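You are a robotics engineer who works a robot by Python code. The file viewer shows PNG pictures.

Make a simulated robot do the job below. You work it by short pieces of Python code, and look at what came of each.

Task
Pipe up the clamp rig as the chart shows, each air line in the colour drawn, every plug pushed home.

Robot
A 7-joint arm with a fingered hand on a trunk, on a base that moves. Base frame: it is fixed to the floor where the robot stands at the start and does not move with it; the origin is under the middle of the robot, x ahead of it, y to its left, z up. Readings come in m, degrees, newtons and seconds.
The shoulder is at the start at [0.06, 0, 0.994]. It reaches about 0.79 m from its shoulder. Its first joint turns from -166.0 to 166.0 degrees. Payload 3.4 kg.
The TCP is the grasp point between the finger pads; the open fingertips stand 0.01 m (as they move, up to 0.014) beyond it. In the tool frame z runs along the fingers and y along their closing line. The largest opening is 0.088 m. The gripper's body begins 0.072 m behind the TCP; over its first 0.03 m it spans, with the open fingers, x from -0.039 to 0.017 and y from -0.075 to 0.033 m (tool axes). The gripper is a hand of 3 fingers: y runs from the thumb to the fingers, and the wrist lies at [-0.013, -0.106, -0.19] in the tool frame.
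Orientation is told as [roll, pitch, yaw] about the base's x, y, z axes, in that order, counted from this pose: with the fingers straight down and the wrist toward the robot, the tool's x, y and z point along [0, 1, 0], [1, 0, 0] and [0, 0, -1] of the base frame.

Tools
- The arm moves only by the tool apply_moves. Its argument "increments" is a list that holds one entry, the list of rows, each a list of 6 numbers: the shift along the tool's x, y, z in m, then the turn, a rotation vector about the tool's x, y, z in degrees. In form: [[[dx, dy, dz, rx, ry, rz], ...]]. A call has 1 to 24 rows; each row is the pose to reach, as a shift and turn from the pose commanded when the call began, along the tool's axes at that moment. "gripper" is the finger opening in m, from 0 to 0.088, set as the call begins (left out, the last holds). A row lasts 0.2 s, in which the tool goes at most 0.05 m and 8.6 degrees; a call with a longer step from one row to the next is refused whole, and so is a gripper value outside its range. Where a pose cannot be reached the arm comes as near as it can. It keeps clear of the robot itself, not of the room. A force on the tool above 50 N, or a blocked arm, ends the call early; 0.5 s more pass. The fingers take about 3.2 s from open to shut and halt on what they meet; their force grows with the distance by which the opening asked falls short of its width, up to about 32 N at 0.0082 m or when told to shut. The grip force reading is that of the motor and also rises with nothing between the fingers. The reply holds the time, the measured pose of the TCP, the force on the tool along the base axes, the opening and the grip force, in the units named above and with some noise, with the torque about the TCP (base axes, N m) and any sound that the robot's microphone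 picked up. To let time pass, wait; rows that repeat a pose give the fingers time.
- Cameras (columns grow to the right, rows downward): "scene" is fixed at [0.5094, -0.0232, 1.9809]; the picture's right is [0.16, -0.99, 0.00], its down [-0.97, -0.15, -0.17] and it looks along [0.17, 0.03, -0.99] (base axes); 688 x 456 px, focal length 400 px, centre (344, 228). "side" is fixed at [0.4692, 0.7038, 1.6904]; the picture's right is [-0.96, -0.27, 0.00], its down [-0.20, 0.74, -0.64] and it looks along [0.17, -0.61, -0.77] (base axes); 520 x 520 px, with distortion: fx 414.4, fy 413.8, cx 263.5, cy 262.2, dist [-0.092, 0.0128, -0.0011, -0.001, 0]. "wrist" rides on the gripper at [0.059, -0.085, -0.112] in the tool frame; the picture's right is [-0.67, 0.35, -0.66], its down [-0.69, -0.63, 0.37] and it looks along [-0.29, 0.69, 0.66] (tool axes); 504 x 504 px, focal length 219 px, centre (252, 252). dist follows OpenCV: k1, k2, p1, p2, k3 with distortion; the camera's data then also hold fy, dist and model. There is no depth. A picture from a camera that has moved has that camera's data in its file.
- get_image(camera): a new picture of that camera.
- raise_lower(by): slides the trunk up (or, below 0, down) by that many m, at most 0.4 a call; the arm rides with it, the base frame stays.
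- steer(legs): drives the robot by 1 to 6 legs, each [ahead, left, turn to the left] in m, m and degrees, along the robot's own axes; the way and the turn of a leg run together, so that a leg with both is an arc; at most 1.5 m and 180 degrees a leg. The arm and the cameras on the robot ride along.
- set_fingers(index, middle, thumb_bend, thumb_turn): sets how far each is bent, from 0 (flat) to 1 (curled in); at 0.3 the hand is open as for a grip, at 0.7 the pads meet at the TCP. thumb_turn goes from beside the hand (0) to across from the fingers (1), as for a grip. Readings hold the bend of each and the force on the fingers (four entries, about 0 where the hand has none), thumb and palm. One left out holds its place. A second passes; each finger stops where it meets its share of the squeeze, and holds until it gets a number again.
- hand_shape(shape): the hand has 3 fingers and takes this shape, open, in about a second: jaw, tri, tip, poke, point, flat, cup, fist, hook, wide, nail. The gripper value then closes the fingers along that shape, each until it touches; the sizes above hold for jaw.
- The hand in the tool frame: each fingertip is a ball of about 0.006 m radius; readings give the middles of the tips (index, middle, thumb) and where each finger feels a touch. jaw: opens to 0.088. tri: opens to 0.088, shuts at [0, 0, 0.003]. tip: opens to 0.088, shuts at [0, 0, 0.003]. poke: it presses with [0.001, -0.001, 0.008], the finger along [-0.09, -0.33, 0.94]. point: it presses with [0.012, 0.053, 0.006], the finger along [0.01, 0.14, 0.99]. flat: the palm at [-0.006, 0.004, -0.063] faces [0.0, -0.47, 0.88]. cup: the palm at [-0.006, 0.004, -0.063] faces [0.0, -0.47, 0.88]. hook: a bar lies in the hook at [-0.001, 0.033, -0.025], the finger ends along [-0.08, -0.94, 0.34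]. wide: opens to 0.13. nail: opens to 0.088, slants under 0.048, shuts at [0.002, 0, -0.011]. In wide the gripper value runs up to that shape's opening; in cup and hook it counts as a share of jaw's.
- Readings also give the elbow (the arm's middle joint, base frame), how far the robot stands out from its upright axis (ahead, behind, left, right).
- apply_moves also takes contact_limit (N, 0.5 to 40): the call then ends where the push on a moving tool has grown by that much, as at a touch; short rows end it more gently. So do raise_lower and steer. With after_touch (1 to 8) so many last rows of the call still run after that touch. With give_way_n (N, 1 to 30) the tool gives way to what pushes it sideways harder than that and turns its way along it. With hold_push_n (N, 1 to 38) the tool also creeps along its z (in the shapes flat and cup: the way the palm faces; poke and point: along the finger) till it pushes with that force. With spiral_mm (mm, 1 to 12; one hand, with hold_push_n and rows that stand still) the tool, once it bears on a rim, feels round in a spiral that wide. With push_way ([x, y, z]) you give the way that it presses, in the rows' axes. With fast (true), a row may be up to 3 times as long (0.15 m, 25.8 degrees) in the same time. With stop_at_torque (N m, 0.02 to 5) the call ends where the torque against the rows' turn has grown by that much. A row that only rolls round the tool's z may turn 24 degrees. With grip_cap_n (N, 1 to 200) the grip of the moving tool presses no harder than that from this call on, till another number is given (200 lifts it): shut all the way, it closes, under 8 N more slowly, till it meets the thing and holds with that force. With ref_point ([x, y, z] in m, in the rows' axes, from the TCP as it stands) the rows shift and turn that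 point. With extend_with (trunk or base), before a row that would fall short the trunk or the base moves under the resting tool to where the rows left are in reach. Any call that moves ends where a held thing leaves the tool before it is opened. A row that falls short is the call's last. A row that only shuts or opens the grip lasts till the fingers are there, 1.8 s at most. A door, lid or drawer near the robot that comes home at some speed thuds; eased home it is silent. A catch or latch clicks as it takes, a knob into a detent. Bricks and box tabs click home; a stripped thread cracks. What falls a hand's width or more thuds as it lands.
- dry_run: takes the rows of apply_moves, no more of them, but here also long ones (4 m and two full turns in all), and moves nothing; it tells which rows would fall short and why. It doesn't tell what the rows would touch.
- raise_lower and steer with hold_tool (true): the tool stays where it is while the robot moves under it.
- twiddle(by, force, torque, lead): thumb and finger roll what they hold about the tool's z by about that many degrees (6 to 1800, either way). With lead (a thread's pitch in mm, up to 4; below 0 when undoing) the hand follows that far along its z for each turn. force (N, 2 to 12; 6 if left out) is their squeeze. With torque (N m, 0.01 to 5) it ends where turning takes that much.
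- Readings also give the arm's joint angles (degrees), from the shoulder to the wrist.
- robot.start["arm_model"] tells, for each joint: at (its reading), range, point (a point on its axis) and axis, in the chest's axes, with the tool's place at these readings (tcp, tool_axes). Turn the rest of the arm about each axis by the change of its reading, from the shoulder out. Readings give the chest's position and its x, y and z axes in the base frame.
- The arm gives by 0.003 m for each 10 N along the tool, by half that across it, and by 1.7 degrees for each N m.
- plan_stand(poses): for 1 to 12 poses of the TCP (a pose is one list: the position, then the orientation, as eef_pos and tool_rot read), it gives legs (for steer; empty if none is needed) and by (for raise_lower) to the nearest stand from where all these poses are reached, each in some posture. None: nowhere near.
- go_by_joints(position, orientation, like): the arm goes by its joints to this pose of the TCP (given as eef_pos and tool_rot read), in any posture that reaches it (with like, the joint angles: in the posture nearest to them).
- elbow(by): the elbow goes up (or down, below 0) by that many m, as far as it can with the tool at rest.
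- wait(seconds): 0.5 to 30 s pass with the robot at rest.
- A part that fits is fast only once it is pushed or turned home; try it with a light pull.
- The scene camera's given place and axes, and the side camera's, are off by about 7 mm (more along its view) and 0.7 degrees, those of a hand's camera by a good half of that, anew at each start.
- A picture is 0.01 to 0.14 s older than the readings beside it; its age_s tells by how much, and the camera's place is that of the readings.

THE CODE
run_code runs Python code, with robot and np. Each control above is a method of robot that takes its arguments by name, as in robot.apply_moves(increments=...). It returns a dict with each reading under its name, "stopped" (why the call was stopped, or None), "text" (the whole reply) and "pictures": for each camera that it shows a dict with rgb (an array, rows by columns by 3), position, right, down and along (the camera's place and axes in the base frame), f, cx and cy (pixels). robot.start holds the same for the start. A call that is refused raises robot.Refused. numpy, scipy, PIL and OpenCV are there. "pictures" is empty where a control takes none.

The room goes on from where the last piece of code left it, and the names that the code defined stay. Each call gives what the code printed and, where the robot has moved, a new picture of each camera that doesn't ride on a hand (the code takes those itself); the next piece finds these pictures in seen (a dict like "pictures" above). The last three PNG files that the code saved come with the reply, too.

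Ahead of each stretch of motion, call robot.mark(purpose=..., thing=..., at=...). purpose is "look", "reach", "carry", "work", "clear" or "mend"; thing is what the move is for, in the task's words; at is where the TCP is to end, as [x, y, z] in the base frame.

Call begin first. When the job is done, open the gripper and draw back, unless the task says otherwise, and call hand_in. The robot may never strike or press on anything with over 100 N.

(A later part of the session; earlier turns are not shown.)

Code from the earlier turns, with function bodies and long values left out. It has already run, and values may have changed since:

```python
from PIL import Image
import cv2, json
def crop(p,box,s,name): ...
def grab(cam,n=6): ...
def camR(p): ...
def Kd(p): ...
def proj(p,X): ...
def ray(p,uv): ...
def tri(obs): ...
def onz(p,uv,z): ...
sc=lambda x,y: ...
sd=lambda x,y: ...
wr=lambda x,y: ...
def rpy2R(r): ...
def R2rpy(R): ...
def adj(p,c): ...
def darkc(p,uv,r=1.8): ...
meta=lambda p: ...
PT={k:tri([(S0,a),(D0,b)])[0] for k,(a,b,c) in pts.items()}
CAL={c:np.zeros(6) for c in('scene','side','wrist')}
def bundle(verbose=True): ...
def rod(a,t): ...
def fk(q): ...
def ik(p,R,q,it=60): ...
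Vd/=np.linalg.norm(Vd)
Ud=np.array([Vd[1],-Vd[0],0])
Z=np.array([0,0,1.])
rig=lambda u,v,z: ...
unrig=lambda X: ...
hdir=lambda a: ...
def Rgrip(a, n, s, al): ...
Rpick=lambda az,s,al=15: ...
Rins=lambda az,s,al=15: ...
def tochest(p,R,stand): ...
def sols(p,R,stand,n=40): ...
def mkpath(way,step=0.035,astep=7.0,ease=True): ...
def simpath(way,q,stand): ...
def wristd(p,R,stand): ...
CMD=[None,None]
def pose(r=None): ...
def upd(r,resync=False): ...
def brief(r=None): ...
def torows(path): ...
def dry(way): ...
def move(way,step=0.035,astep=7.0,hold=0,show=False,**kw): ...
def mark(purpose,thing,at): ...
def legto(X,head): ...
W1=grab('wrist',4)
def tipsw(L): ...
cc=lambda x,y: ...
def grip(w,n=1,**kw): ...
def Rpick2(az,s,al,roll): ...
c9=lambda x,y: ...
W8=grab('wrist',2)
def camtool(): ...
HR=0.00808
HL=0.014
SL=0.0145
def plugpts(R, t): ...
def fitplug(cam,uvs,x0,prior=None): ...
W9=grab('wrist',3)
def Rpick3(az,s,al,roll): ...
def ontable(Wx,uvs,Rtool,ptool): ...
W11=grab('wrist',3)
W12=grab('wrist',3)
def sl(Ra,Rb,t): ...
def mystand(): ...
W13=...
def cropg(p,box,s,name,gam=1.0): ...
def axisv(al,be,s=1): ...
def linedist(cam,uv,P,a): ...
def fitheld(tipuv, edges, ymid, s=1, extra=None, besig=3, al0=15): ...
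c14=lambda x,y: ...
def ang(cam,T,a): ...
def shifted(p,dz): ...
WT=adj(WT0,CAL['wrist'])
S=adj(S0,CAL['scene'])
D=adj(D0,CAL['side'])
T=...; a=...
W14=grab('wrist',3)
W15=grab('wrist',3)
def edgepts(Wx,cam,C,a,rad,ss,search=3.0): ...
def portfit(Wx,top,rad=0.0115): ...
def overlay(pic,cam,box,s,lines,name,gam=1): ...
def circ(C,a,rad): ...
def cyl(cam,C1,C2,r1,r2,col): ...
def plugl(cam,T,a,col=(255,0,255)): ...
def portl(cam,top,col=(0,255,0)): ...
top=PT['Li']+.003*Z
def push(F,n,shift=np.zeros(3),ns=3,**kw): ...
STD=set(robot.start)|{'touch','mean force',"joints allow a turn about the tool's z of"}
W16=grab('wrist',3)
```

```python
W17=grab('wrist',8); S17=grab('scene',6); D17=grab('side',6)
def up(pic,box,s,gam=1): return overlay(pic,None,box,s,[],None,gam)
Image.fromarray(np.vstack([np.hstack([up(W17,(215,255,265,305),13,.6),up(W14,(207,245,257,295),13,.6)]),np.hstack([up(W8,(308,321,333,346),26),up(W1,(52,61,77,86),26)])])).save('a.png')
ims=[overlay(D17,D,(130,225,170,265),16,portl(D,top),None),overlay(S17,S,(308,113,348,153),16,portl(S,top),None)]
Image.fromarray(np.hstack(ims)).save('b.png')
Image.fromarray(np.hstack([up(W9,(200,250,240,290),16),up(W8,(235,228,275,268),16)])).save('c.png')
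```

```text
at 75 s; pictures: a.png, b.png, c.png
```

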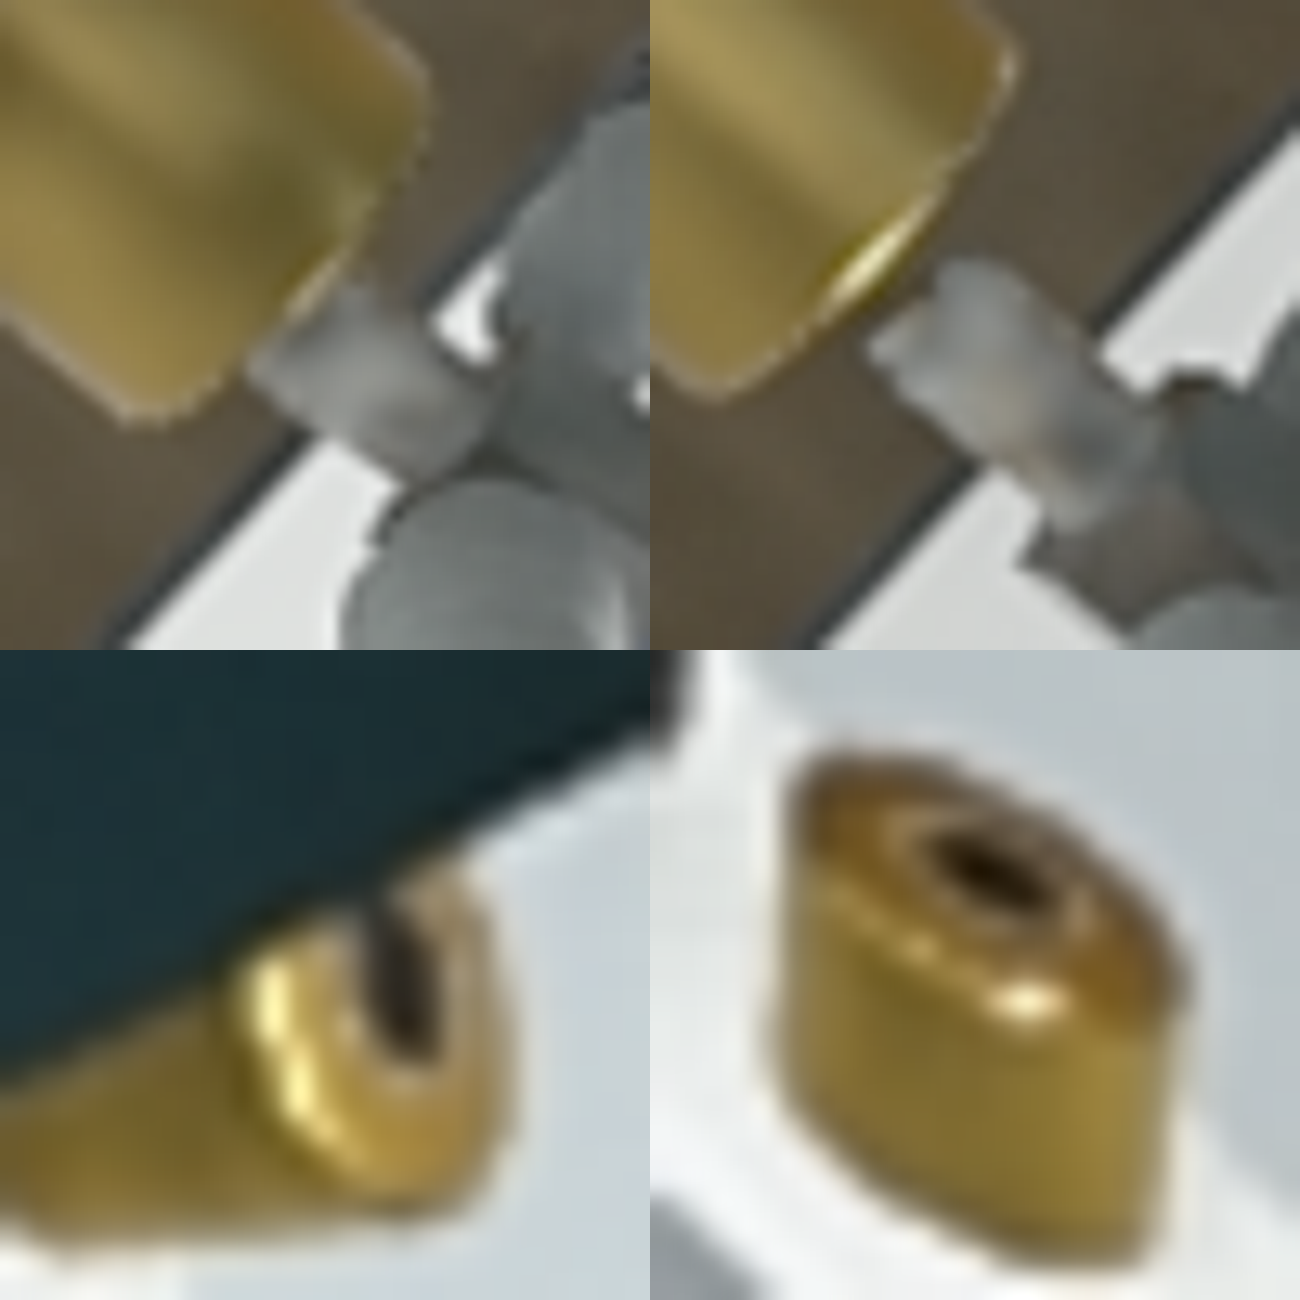

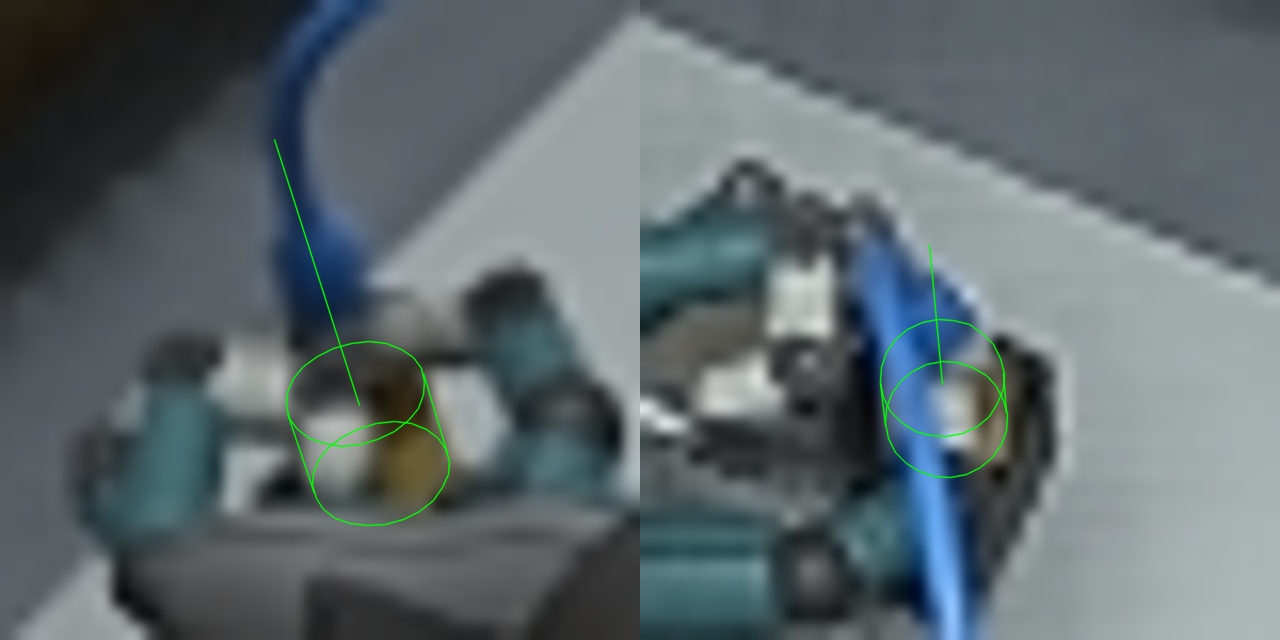

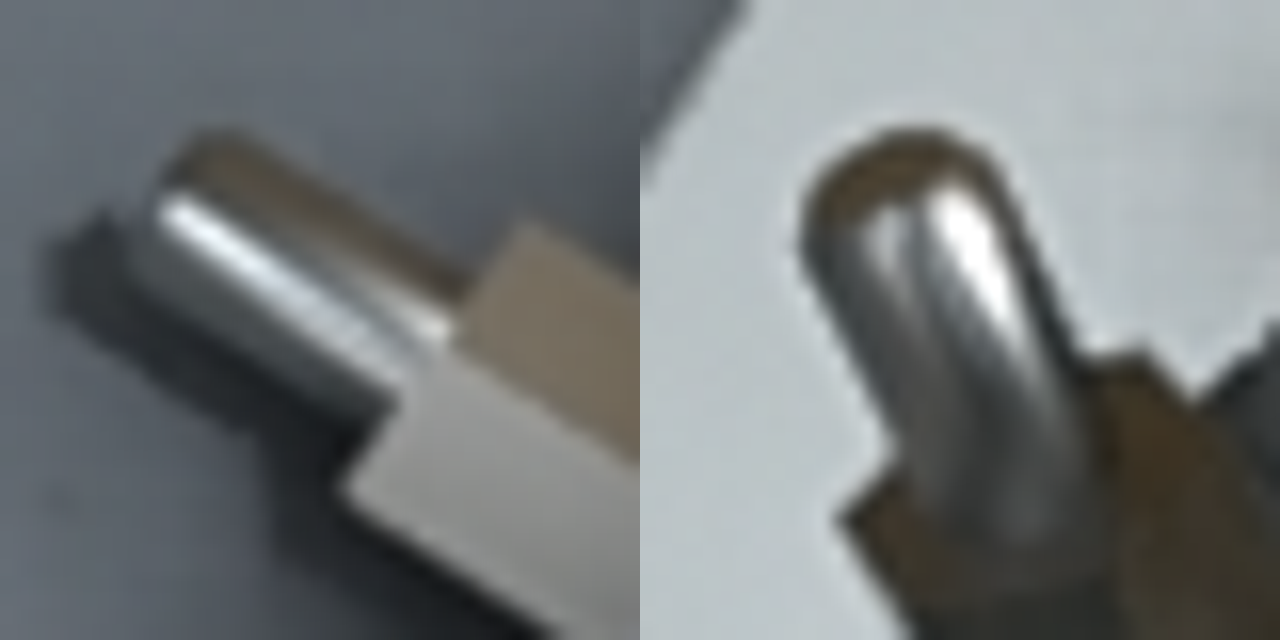

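```python
def render_blue(cam,Tw,aw,box,ss=6):
    # soft silhouette of sleeve, taper and first bit of line
    H,Wd=(box[3]-box[1])*ss,(box[2]-box[0])*ss; m=np.zeros((H,Wd),np.uint8)
    prof=[(SL+.014,.007),(SL+.028,.007),(SL+.034,.0035),(SL+.042,.003)]
    for (s1,r1),(s2,r2) in zip(prof[:-1],prof[1:]):
        q=(proj(cam,np.array(circ(Tw-s1*aw,aw,r1)+circ(Tw-s2*aw,aw,r2)))-box[:2])*ss-.5
        cv2.fillConvexPoly(m,cv2.convexHull((q*16).astype(np.int32)),255,cv2.LINE_8,4)
    return cv2.resize(m.astype(float)/255,(Wd//ss,H//ss),interpolation=cv2.INTER_AREA)
def offs(Wx,cam,C,a_,rad,ss,search=2.5):
    E=edgepts(Wx,cam,C,a_,rad,ss,search)
    return [(sg,round((linedist(cam,uv,C,a_))*1000,2),round(g)) for uv,sg,g in E]
for nm,Wx,sh in(('W13',W13,0),('W14',W14,0),('W15',W15,.002),('W17',W17,.006)):
    C=T-sh*a
    print(nm,'stem',sorted([(s_,float(x),g) for s_,x,g in offs(Wx,WT,C,a,.004,-np.linspace(.005,.011,4))],key=lambda t:t[0]))
    print(nm,'sleeve',sorted([(s_,float(x),g) for s_,x,g in offs(Wx,WT,C,a,.007,-np.linspace(.030,.038,4))],key=lambda t:t[0]))
for Wx in(W13,W14,W15,W17):
    a1,h1,c,C1,e1=portfit(Wx,rig(.147,.2095,.875),.01135); a2,h2,c,C2,e2=portfit(Wx,rig(.147,.3155,.875),.01135)
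    du=0.106/(np.tan(np.radians(a2))-np.tan(np.radians(a1))); X=rig(c[0]+du,c[1]+du*np.tan(np.radians(a1)),.8755)
    cam=adj(Wx,CAL['wrist']); Xt=WT['position']+camR(WT)@camR(cam).T@(X-cam['position'])
    print(unrig(X),'dia',2*du/np.cos(np.radians(a1))*np.sin(h1),'port in tool',Xt)
print(T,a)
Image.fromarray(np.vstack([np.hstack([up(W11,(220,260,285,325),10,.55),up(W12,(220,260,285,325),10,.55)]),np.hstack([up(W14,(220,260,285,325),10,.55),up(W17,(220,260,285,325),10,.55)])])).save('a.png')
```

```text
W13 stem [(-1, 4.06, 58), (-1, 4.13, 51), (1, 3.81, 108), (1, 3.81, 98), (1, 3.94, 104), (1, 3.87, 75)]
W13 sleeve [(-1, 7.33, 158), (-1, 7.47, 167), (-1, 7.27, 59), (-1, 7.27, 63), (1, 5.44, 12), (1, 7.59, 78), (1, 7.0, 76)]
W14 stem [(-1, 4.0, 30), (-1, 4.06, 38), (-1, 3.75, 158), (-1, 3.81, 115), (1, 3.94, 90), (1, 3.87, 75), (1, 3.56, 103), (1, 3.68, 100)]
W14 sleeve [(-1, 7.33, 182), (-1, 7.4, 182), (-1, 7.54, 159), (-1, 7.61, 156), (1, 5.57, 3), (1, 6.54, 118)]
W15 stem [(-1, 2.86, 15), (-1, 3.11, 30), (-1, 3.17, 81), (-1, 3.17, 114), (1, 4.81, 55), (1, 4.75, 98), (1, 4.76, 85), (1, 4.13, 73)]
W15 sleeve [(-1, 6.93, 191), (-1, 7.2, 178), (-1, 7.34, 189), (-1, 7.41, 176), (1, 5.7, 6), (1, 7.52, 67), (1, 6.6, 72)]
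W17 stem [(-1, 3.17, 16), (-1, 3.29, 84), (-1, 3.22, 202), (1, 4.82, 62), (1, 4.76, 73), (1, 3.94, 23), (1, 4.13, 162)]
W17 sleeve [(-1, 8.28, 196), (-1, 7.41, 5), (1, 6.28, 147), (1, 5.41, 104), (1, 6.6, 2)]
[0.1473 0.208  0.8755] dia 0.02240283656025304 port in tool [ 0.0274 -0.001  -0.0016]
[0.1472 0.209  0.8755] dia 0.02259969621421678 port in tool [ 0.0283 -0.0014 -0.0068]
[0.1478 0.2102 0.8755] dia 0.02325066708235227 port in tool [ 0.0224 -0.0011 -0.0071]
[0.1478 0.2087 0.8755] dia 0.023201695486514667 port in tool [ 0.0166  0.0004 -0.0055]
[ 0.0241 -0.0024 -0.0077] [0.9997 0.0076 0.0237]
at 75 s; pictures: a.png
```

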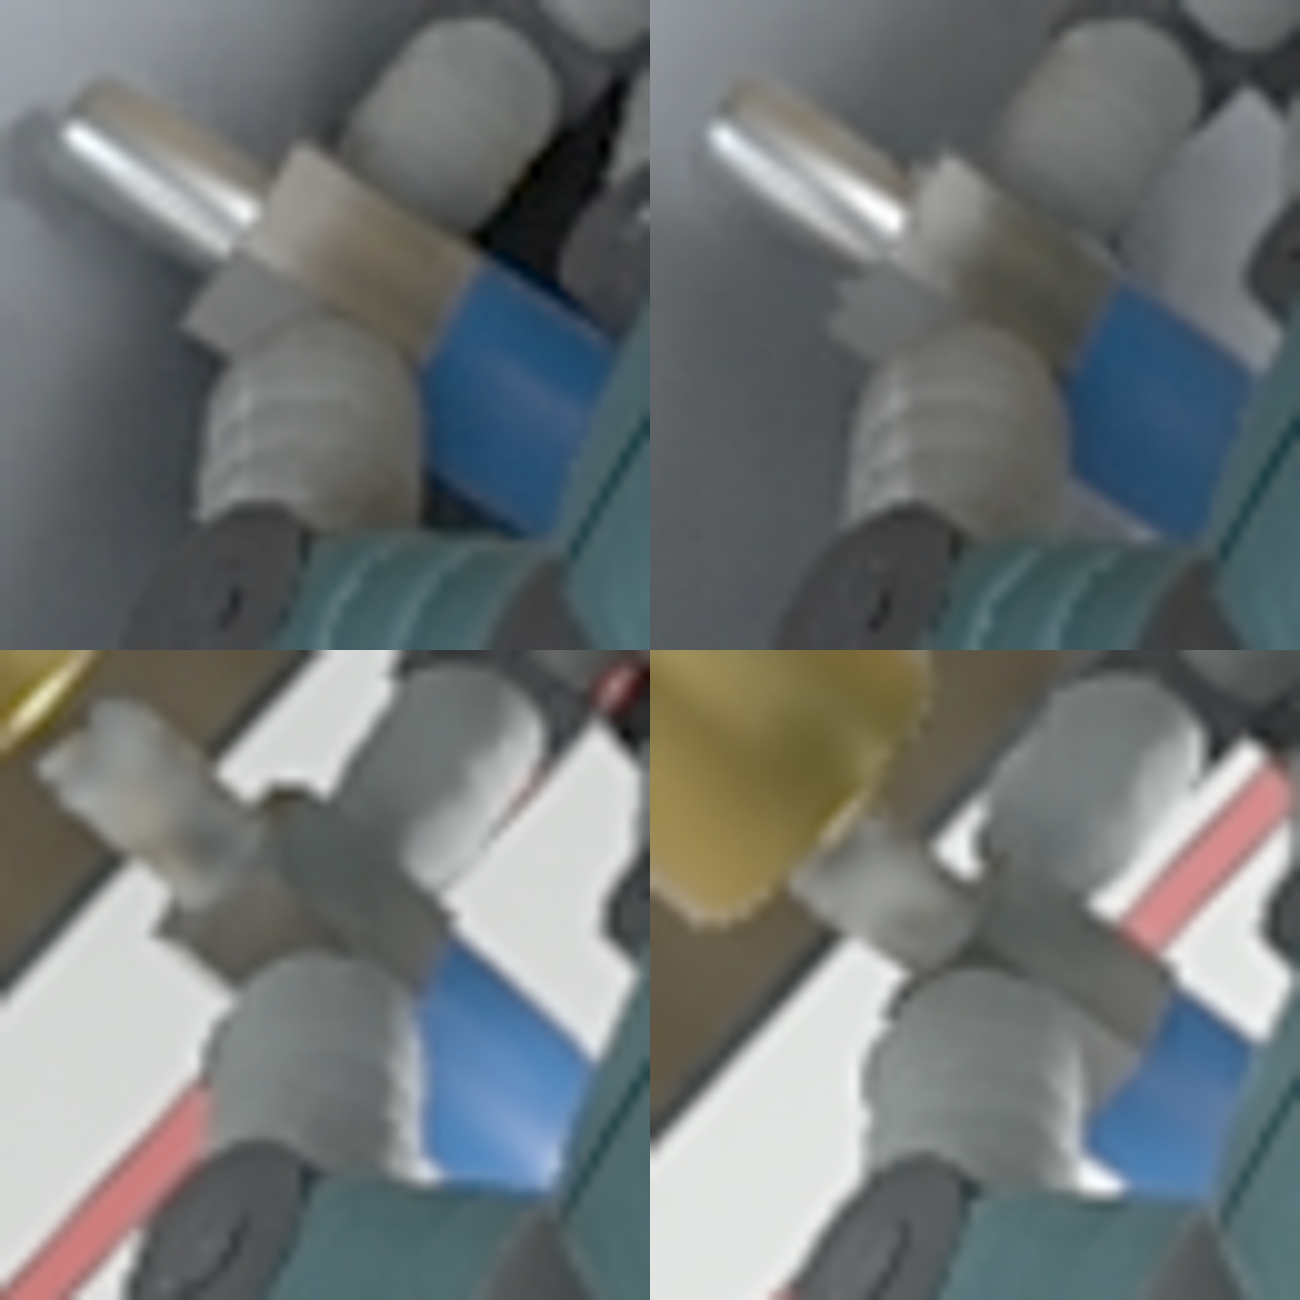

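```python
r=push(1.5,10,0.0017*Vd+0.0028*Ud,7)
W18=grab('wrist',4); cropg(W18,(175,225,285,335),10,'a.png',0.6)
```

```text
t 77.6 stop None rig [0.1562 0.2057 0.8931] rot [-85.8, 0.2, 30.4] F [0.7, -0.1, 1.7] w 0.0071 gf 5.5 ff [5.9, 0.0, 0.0, 0.1, 6.0, 0.0] q [-23.8, 61.8, -15.5, 69.0, -140.8, 37.0, 75.7]
  meanF [-0.17, 0.12, 0.93] touch [[0.0026, 0.0034, -0.0057], None, [0.001, -0.01, -0.0075]] | []
at 78 s; pictures: scene, side, a.png
```

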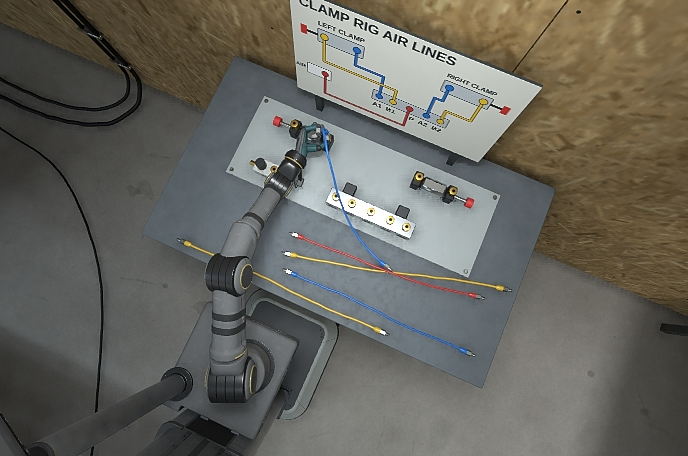

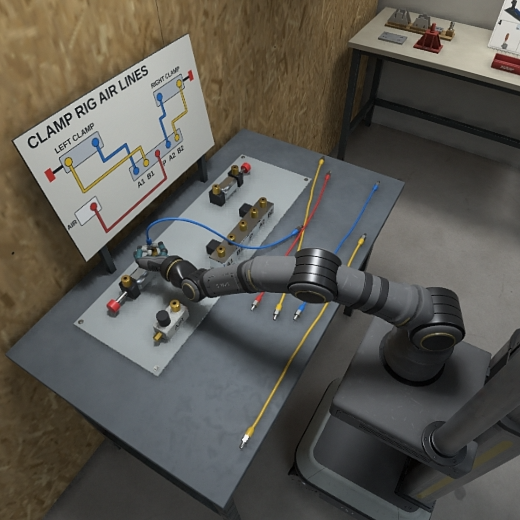

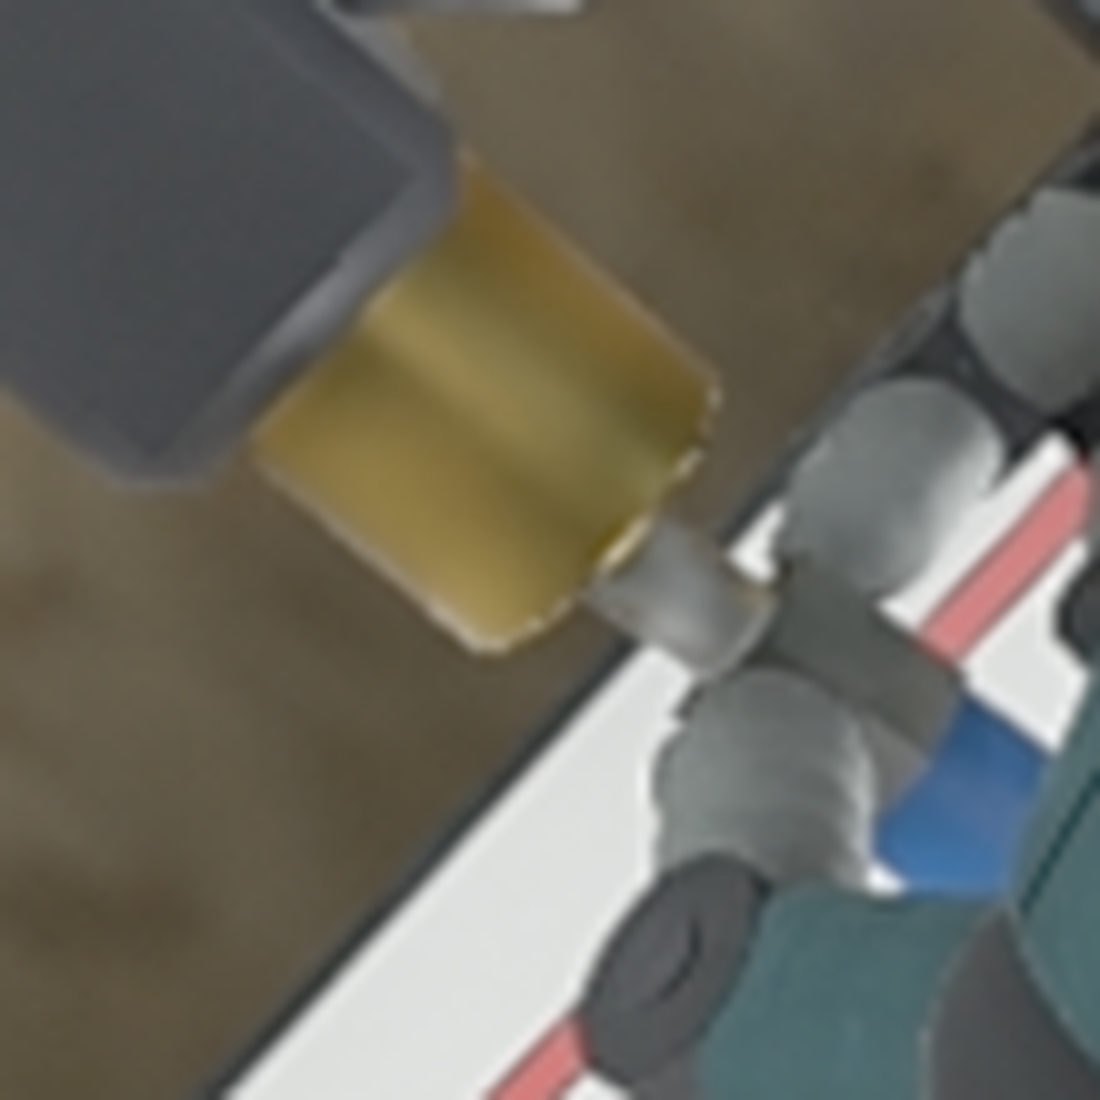

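```python
W18=grab('wrist',8); S18=grab('scene',6); D18=grab('side',6)
p,R=pose()
def hexl(Tt,a_,roll,col):
    e=np.array([0,1.,0]); e-=a_*(e@a_); e/=np.linalg.norm(e); f=np.cross(a_,e); L=[]
    ring=lambda s_:[Tt-s_*a_+HR*(-np.cos(np.radians(roll+60*k))*e-np.sin(np.radians(roll+60*k))*f) for k in range(7)]
    r1,r2=ring(SL),ring(SL+HL); return [(r1,col),(r2,col)]+[([x,y],col) for x,y in zip(r1,r2)]
ims=[]
for al,be in((7,0),(16,9)):
    a_=axisv(al,be); o,v=ray(WT,(175+72.8,225+63.0)); sh=o+v*(-.003-o[1])/v[1]; Tt=sh+SL*a_
    ims.append(overlay(W18,WT,(220,260,285,325),10,plugl(WT,Tt,a_)+hexl(Tt,a_,-8,(0,255,255)),None,.55))
    Tw=p+R@Tt; aw=R@a_; print(unrig(Tw),aw@np.stack([Ud,Vd,Z],1))
    ims.append(overlay(D18,D,(137,222,163,248),25,plugl(D,Tw,aw)+portl(D,top),None))
Image.fromarray(np.vstack([np.hstack(ims[:2]),np.hstack(ims[2:])])).save('a.png')
Image.fromarray(np.hstack([up(W18,(228,268,283,323),14,.5),overlay(S18,S,(310,115,345,150),22,portl(S,top),None)])).save('b.png')
```

```text
[0.149  0.2085 0.8739] [ 0.0321 -0.037  -0.9988]
[0.1522 0.2085 0.8744] [ 0.2511 -0.0343 -0.9674]
at 78 s; pictures: a.png, b.png
```

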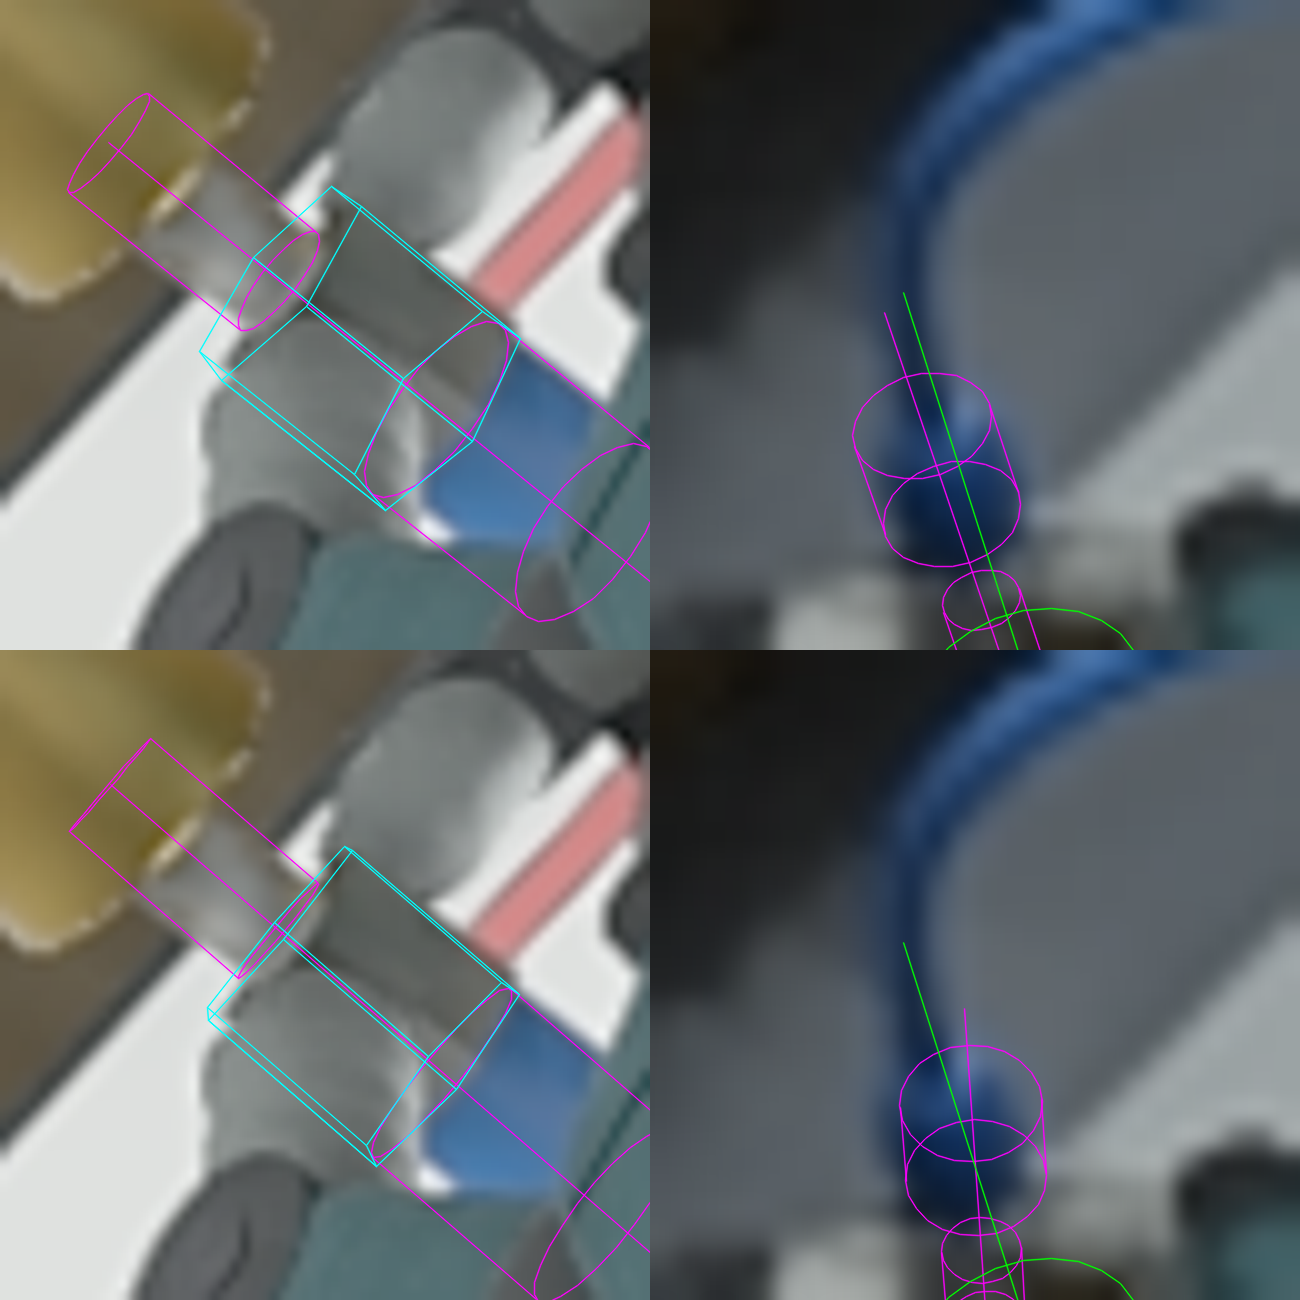

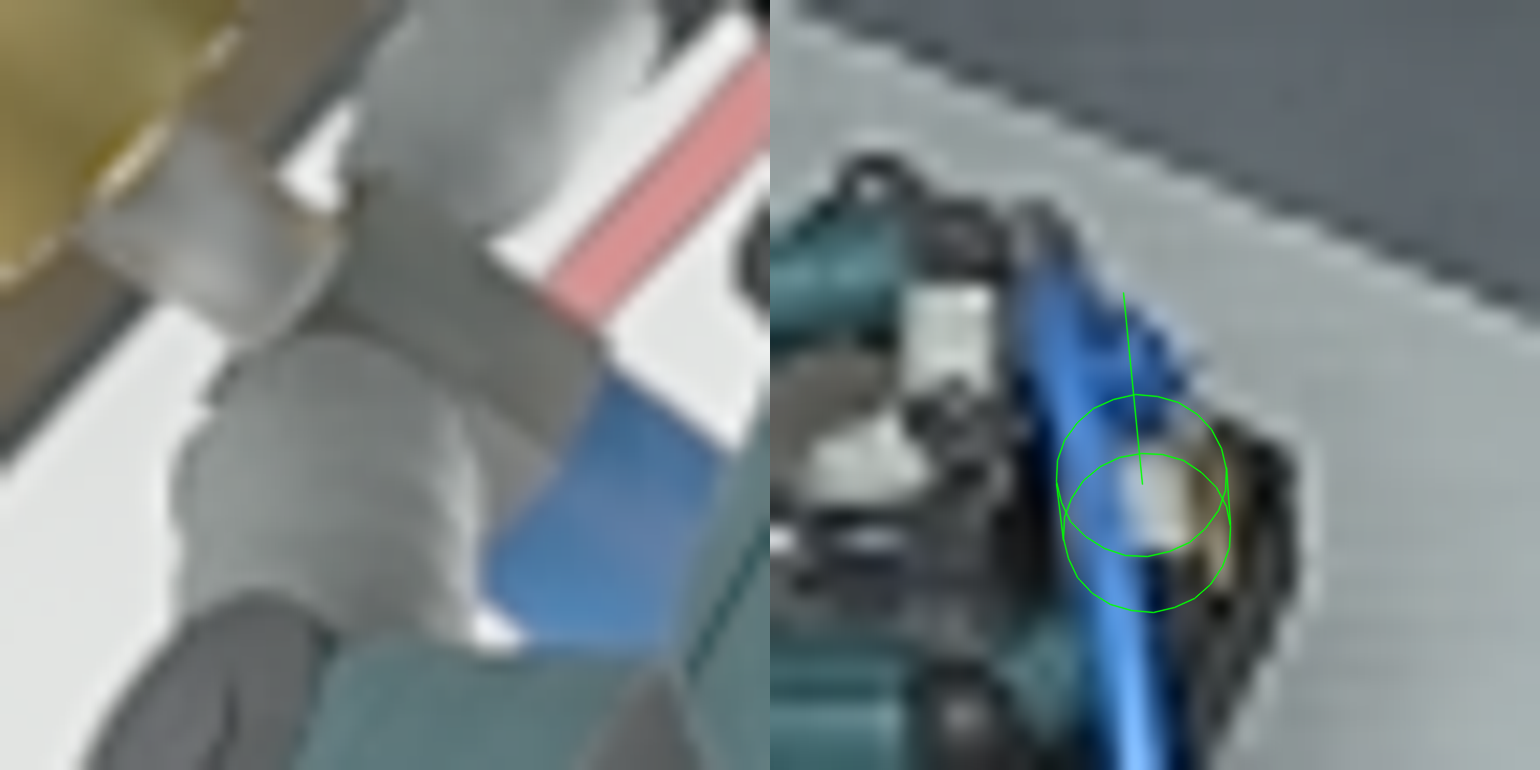

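```python
r=push(8,6,-0.001*Ud,2,grip_cap_n=25)
print(r['fingertips'])
W19=grab('wrist',4); cropg(W19,(175,225,285,335),10,'a.png',0.6)
```

```text
t 79.3 stop None rig [0.1532 0.205  0.8883] rot [-85.9, 0.1, 30.4] F [-1.4, 0.4, 5.5] w 0.0073 gf 24.9 ff [20.3, 0.0, 0.0, 0.1, 21.2, 0.1] q [-23.7, 62.3, -15.4, 69.2, -141.2, 37.7, 76.2]
  meanF [-0.67, 0.21, 3.86] touch [[-0.0002, 0.0034, -0.0061], None, [0.0008, -0.0098, -0.0081]] | []
[[0.0032, 0.0071, -0.0103], [-0.007, -0.0021, -0.0497], [0.0018, -0.0142, -0.0117]]
at 80 s; pictures: scene, side, a.png
```

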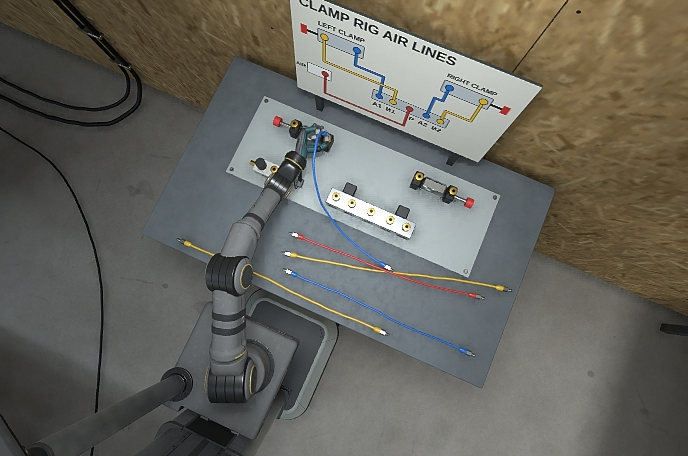

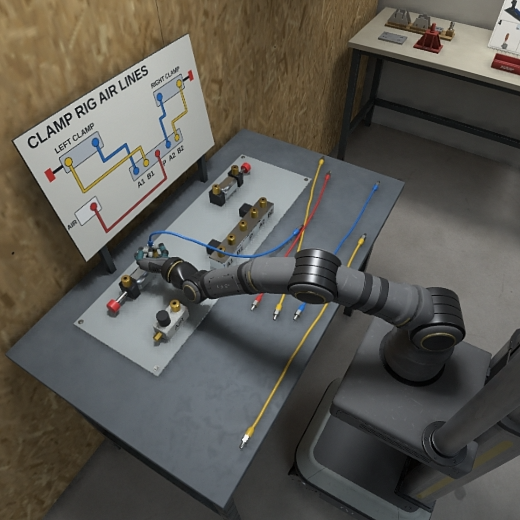

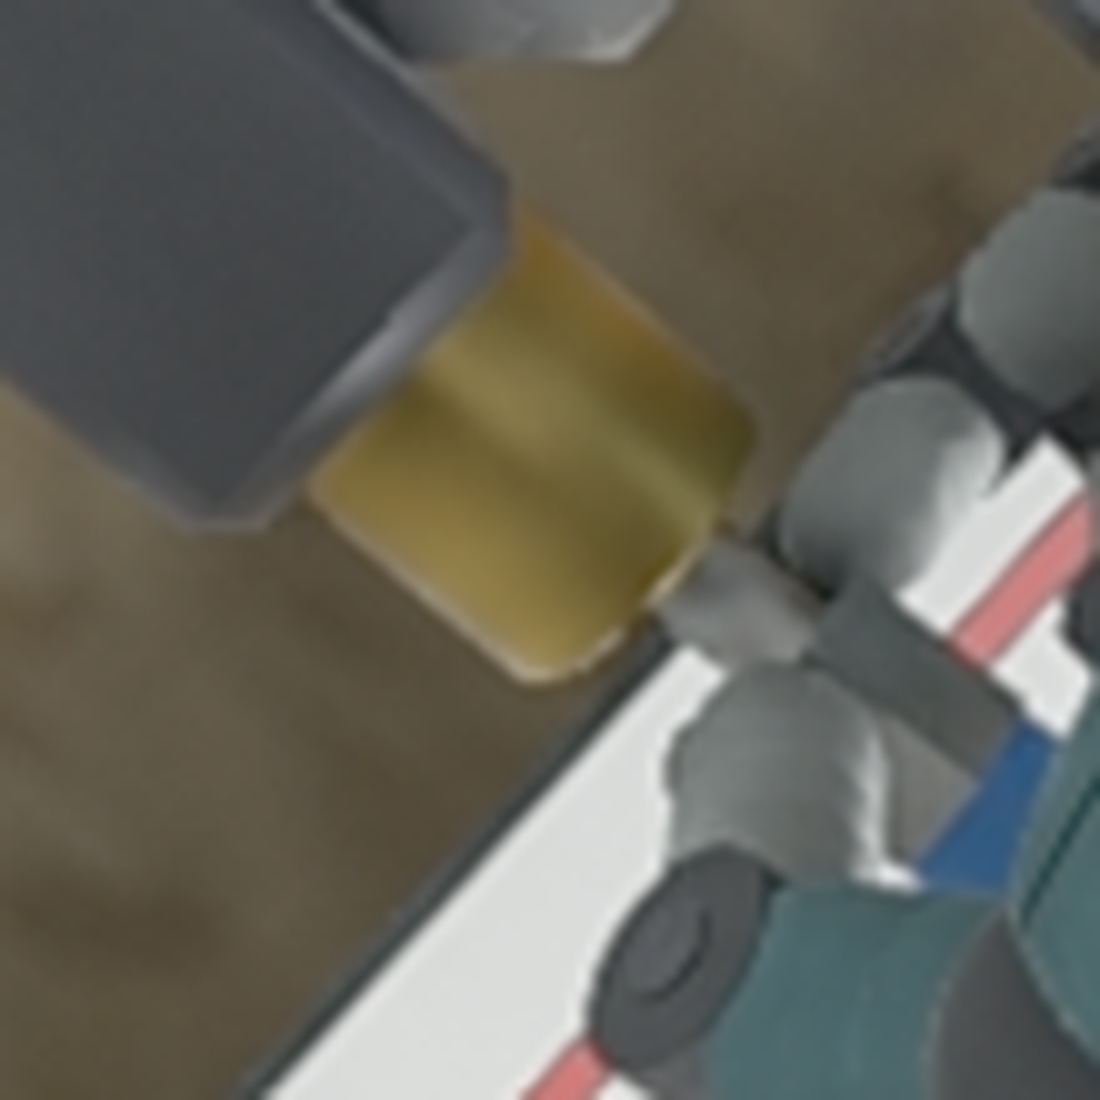

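```python
r=upd(robot.wait(seconds=1.0)); brief(); print(r['fingertips'],r.get('touch'),r['torque'],r.get('mean force'))
W20=grab('wrist',6); S20=grab('scene',6); D20=grab('side',6)
Image.fromarray(np.hstack([up(W20,(222,262,287,327),12,.5),overlay(S20,S,(308,113,347,152),20,portl(S,top),None)])).save('a.png')
overlay(D20,D,(125,220,175,270),18,portl(D,top),'b.png')
```

```text
t 80.7 stop None rig [0.1532 0.205  0.8883] rot [-85.9, 0.1, 30.4] F [-1.0, 0.0, 5.8] w 0.0065 gf 25.0 ff [21.8, 0.1, 0.0, 0.0, 22.8, 0.0] q [-23.7, 62.3, -15.4, 69.3, -141.2, 37.7, 76.2]
[[0.0032, 0.0076, -0.0102], [-0.007, -0.0021, -0.0497], [0.0018, -0.0142, -0.0117]] [[-0.0001, 0.0039, -0.0059], None, [0.0007, -0.0097, -0.0088]] [0.04, 0.03, -0.01] [-1.45, 0.14, 6.03]
at 81 s; pictures: scene, side, a.png, b.png
```

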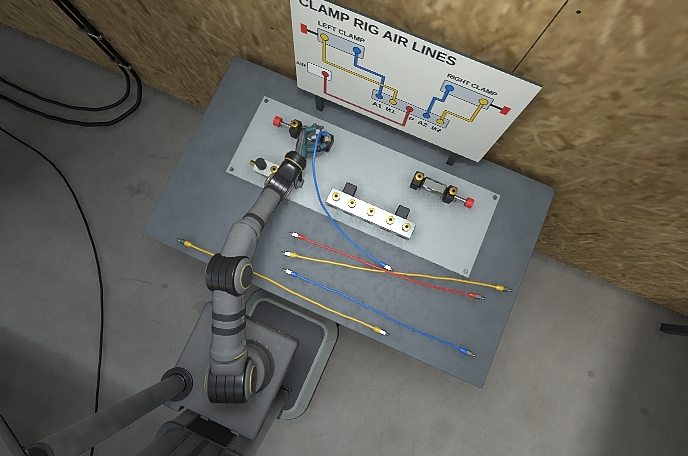

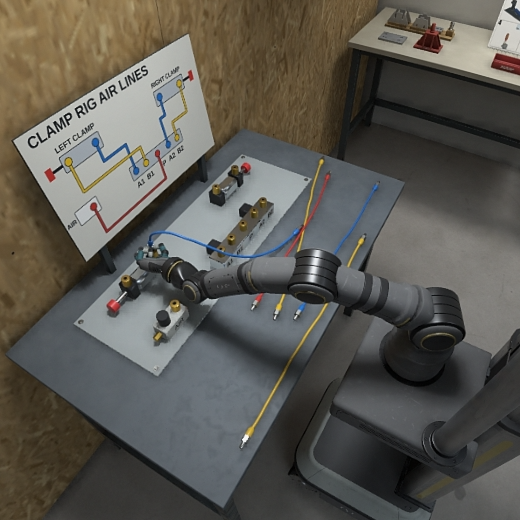

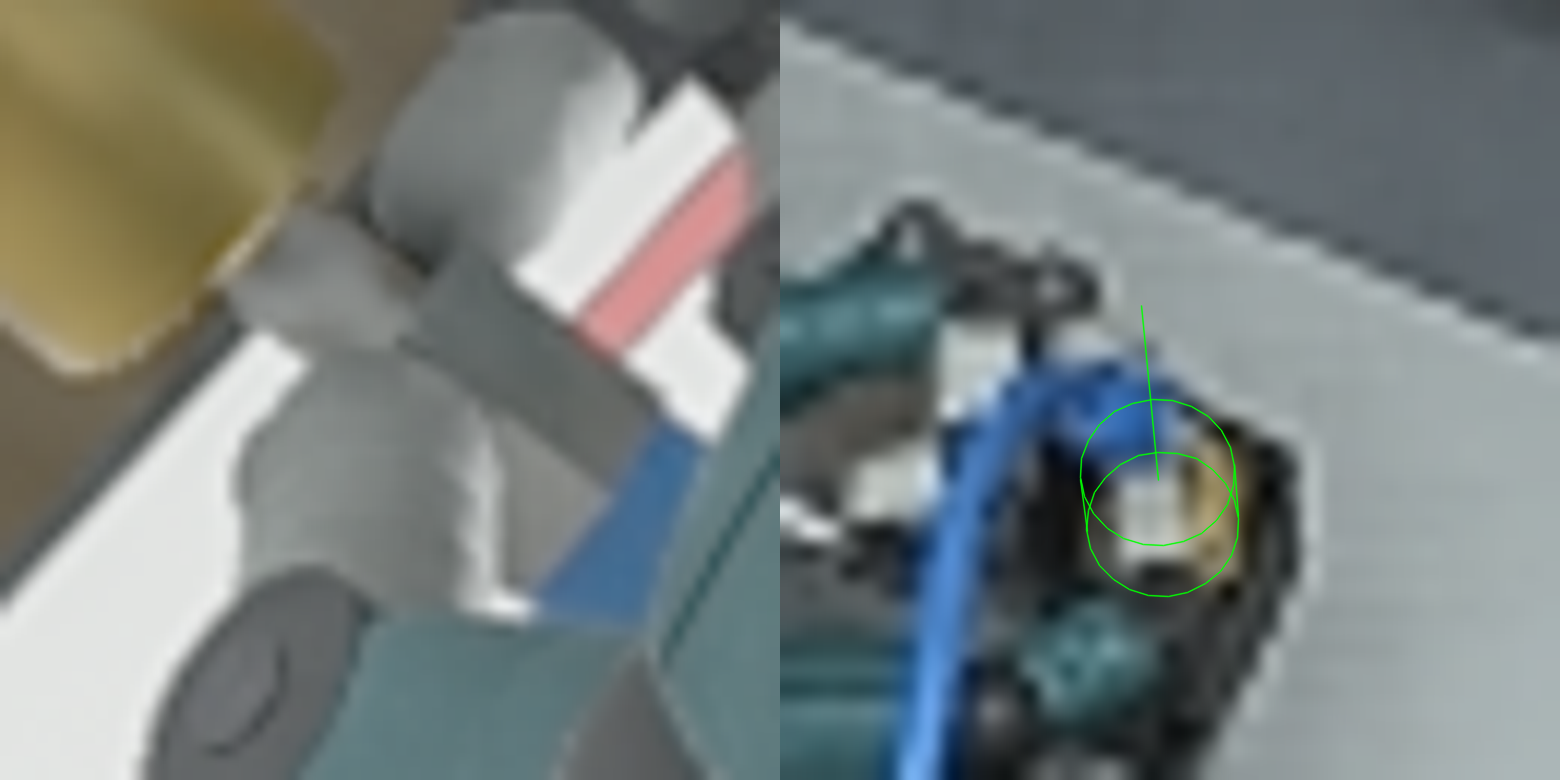

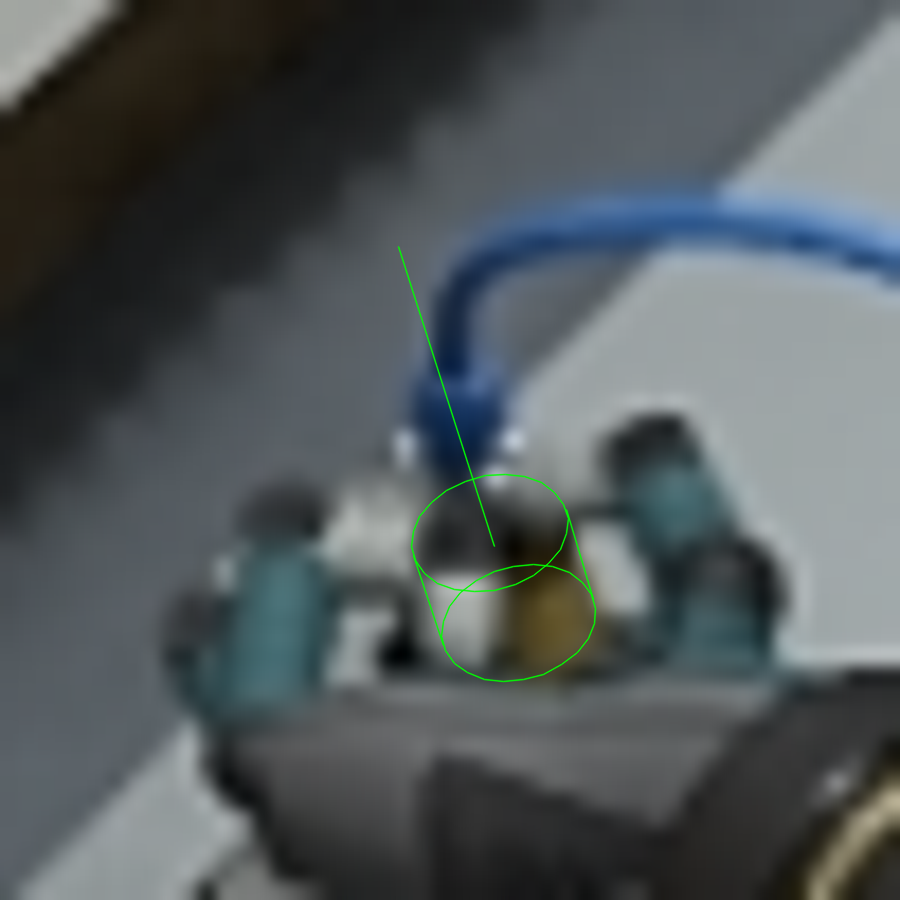

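```python
Xs,e=tri([(S,(325.0,133.6)),(D,(150.4,243.05))]); print(unrig(Xs)-unrig(PT['Li']),e)
Xs2,e=tri([(S,(310+(1135-770)/22,115+372/22)),(D,(137+(950-650)/25,222+485/25))]); print('W18',unrig(Xs2)-unrig(PT['Li']),e)
p,R=pose(); ims=[]
for al,be in((16,0),(20,5)):
    a_=axisv(al,be); o,v=ray(WT,(222+400/12,262+330/12)); sh=o+v*(-.003-o[1])/v[1]; Tt=sh+SL*a_
    ims.append(overlay(W20,WT,(222,262,287,327),10,plugl(WT,Tt,a_)+hexl(Tt,a_,0,(0,255,255)),None,.55))
    Tw=p+R@Tt; aw=R@a_; print(Tt,unrig(Tw),aw@np.stack([Ud,Vd,Z],1))
    ims.append(overlay(S20,S,(314,122,340,148),25,plugl(S,Tw-.003*Z,aw)+portl(S,PT['Li']),None))
Image.fromarray(np.vstack([np.hstack(ims[:2]),np.hstack(ims[2:])])).save('a.png')
```

```text
[-0.0046  0.0025  0.0331] [np.float64(0.00010394491106428871), np.float64(0.00010394491106380874)]
W18 [0.0017 0.0003 0.0338] [np.float64(0.00013708132102092986), np.float64(0.0001370813210208569)]
[ 0.016  -0.003  -0.0076] [0.145  0.209  0.8728] [ 0.1448 -0.1468 -0.9785]
[ 0.0157 -0.0017 -0.0066] [0.1465 0.2092 0.8731] [ 0.2536 -0.1322 -0.9582]
at 81 s; pictures: a.png
```

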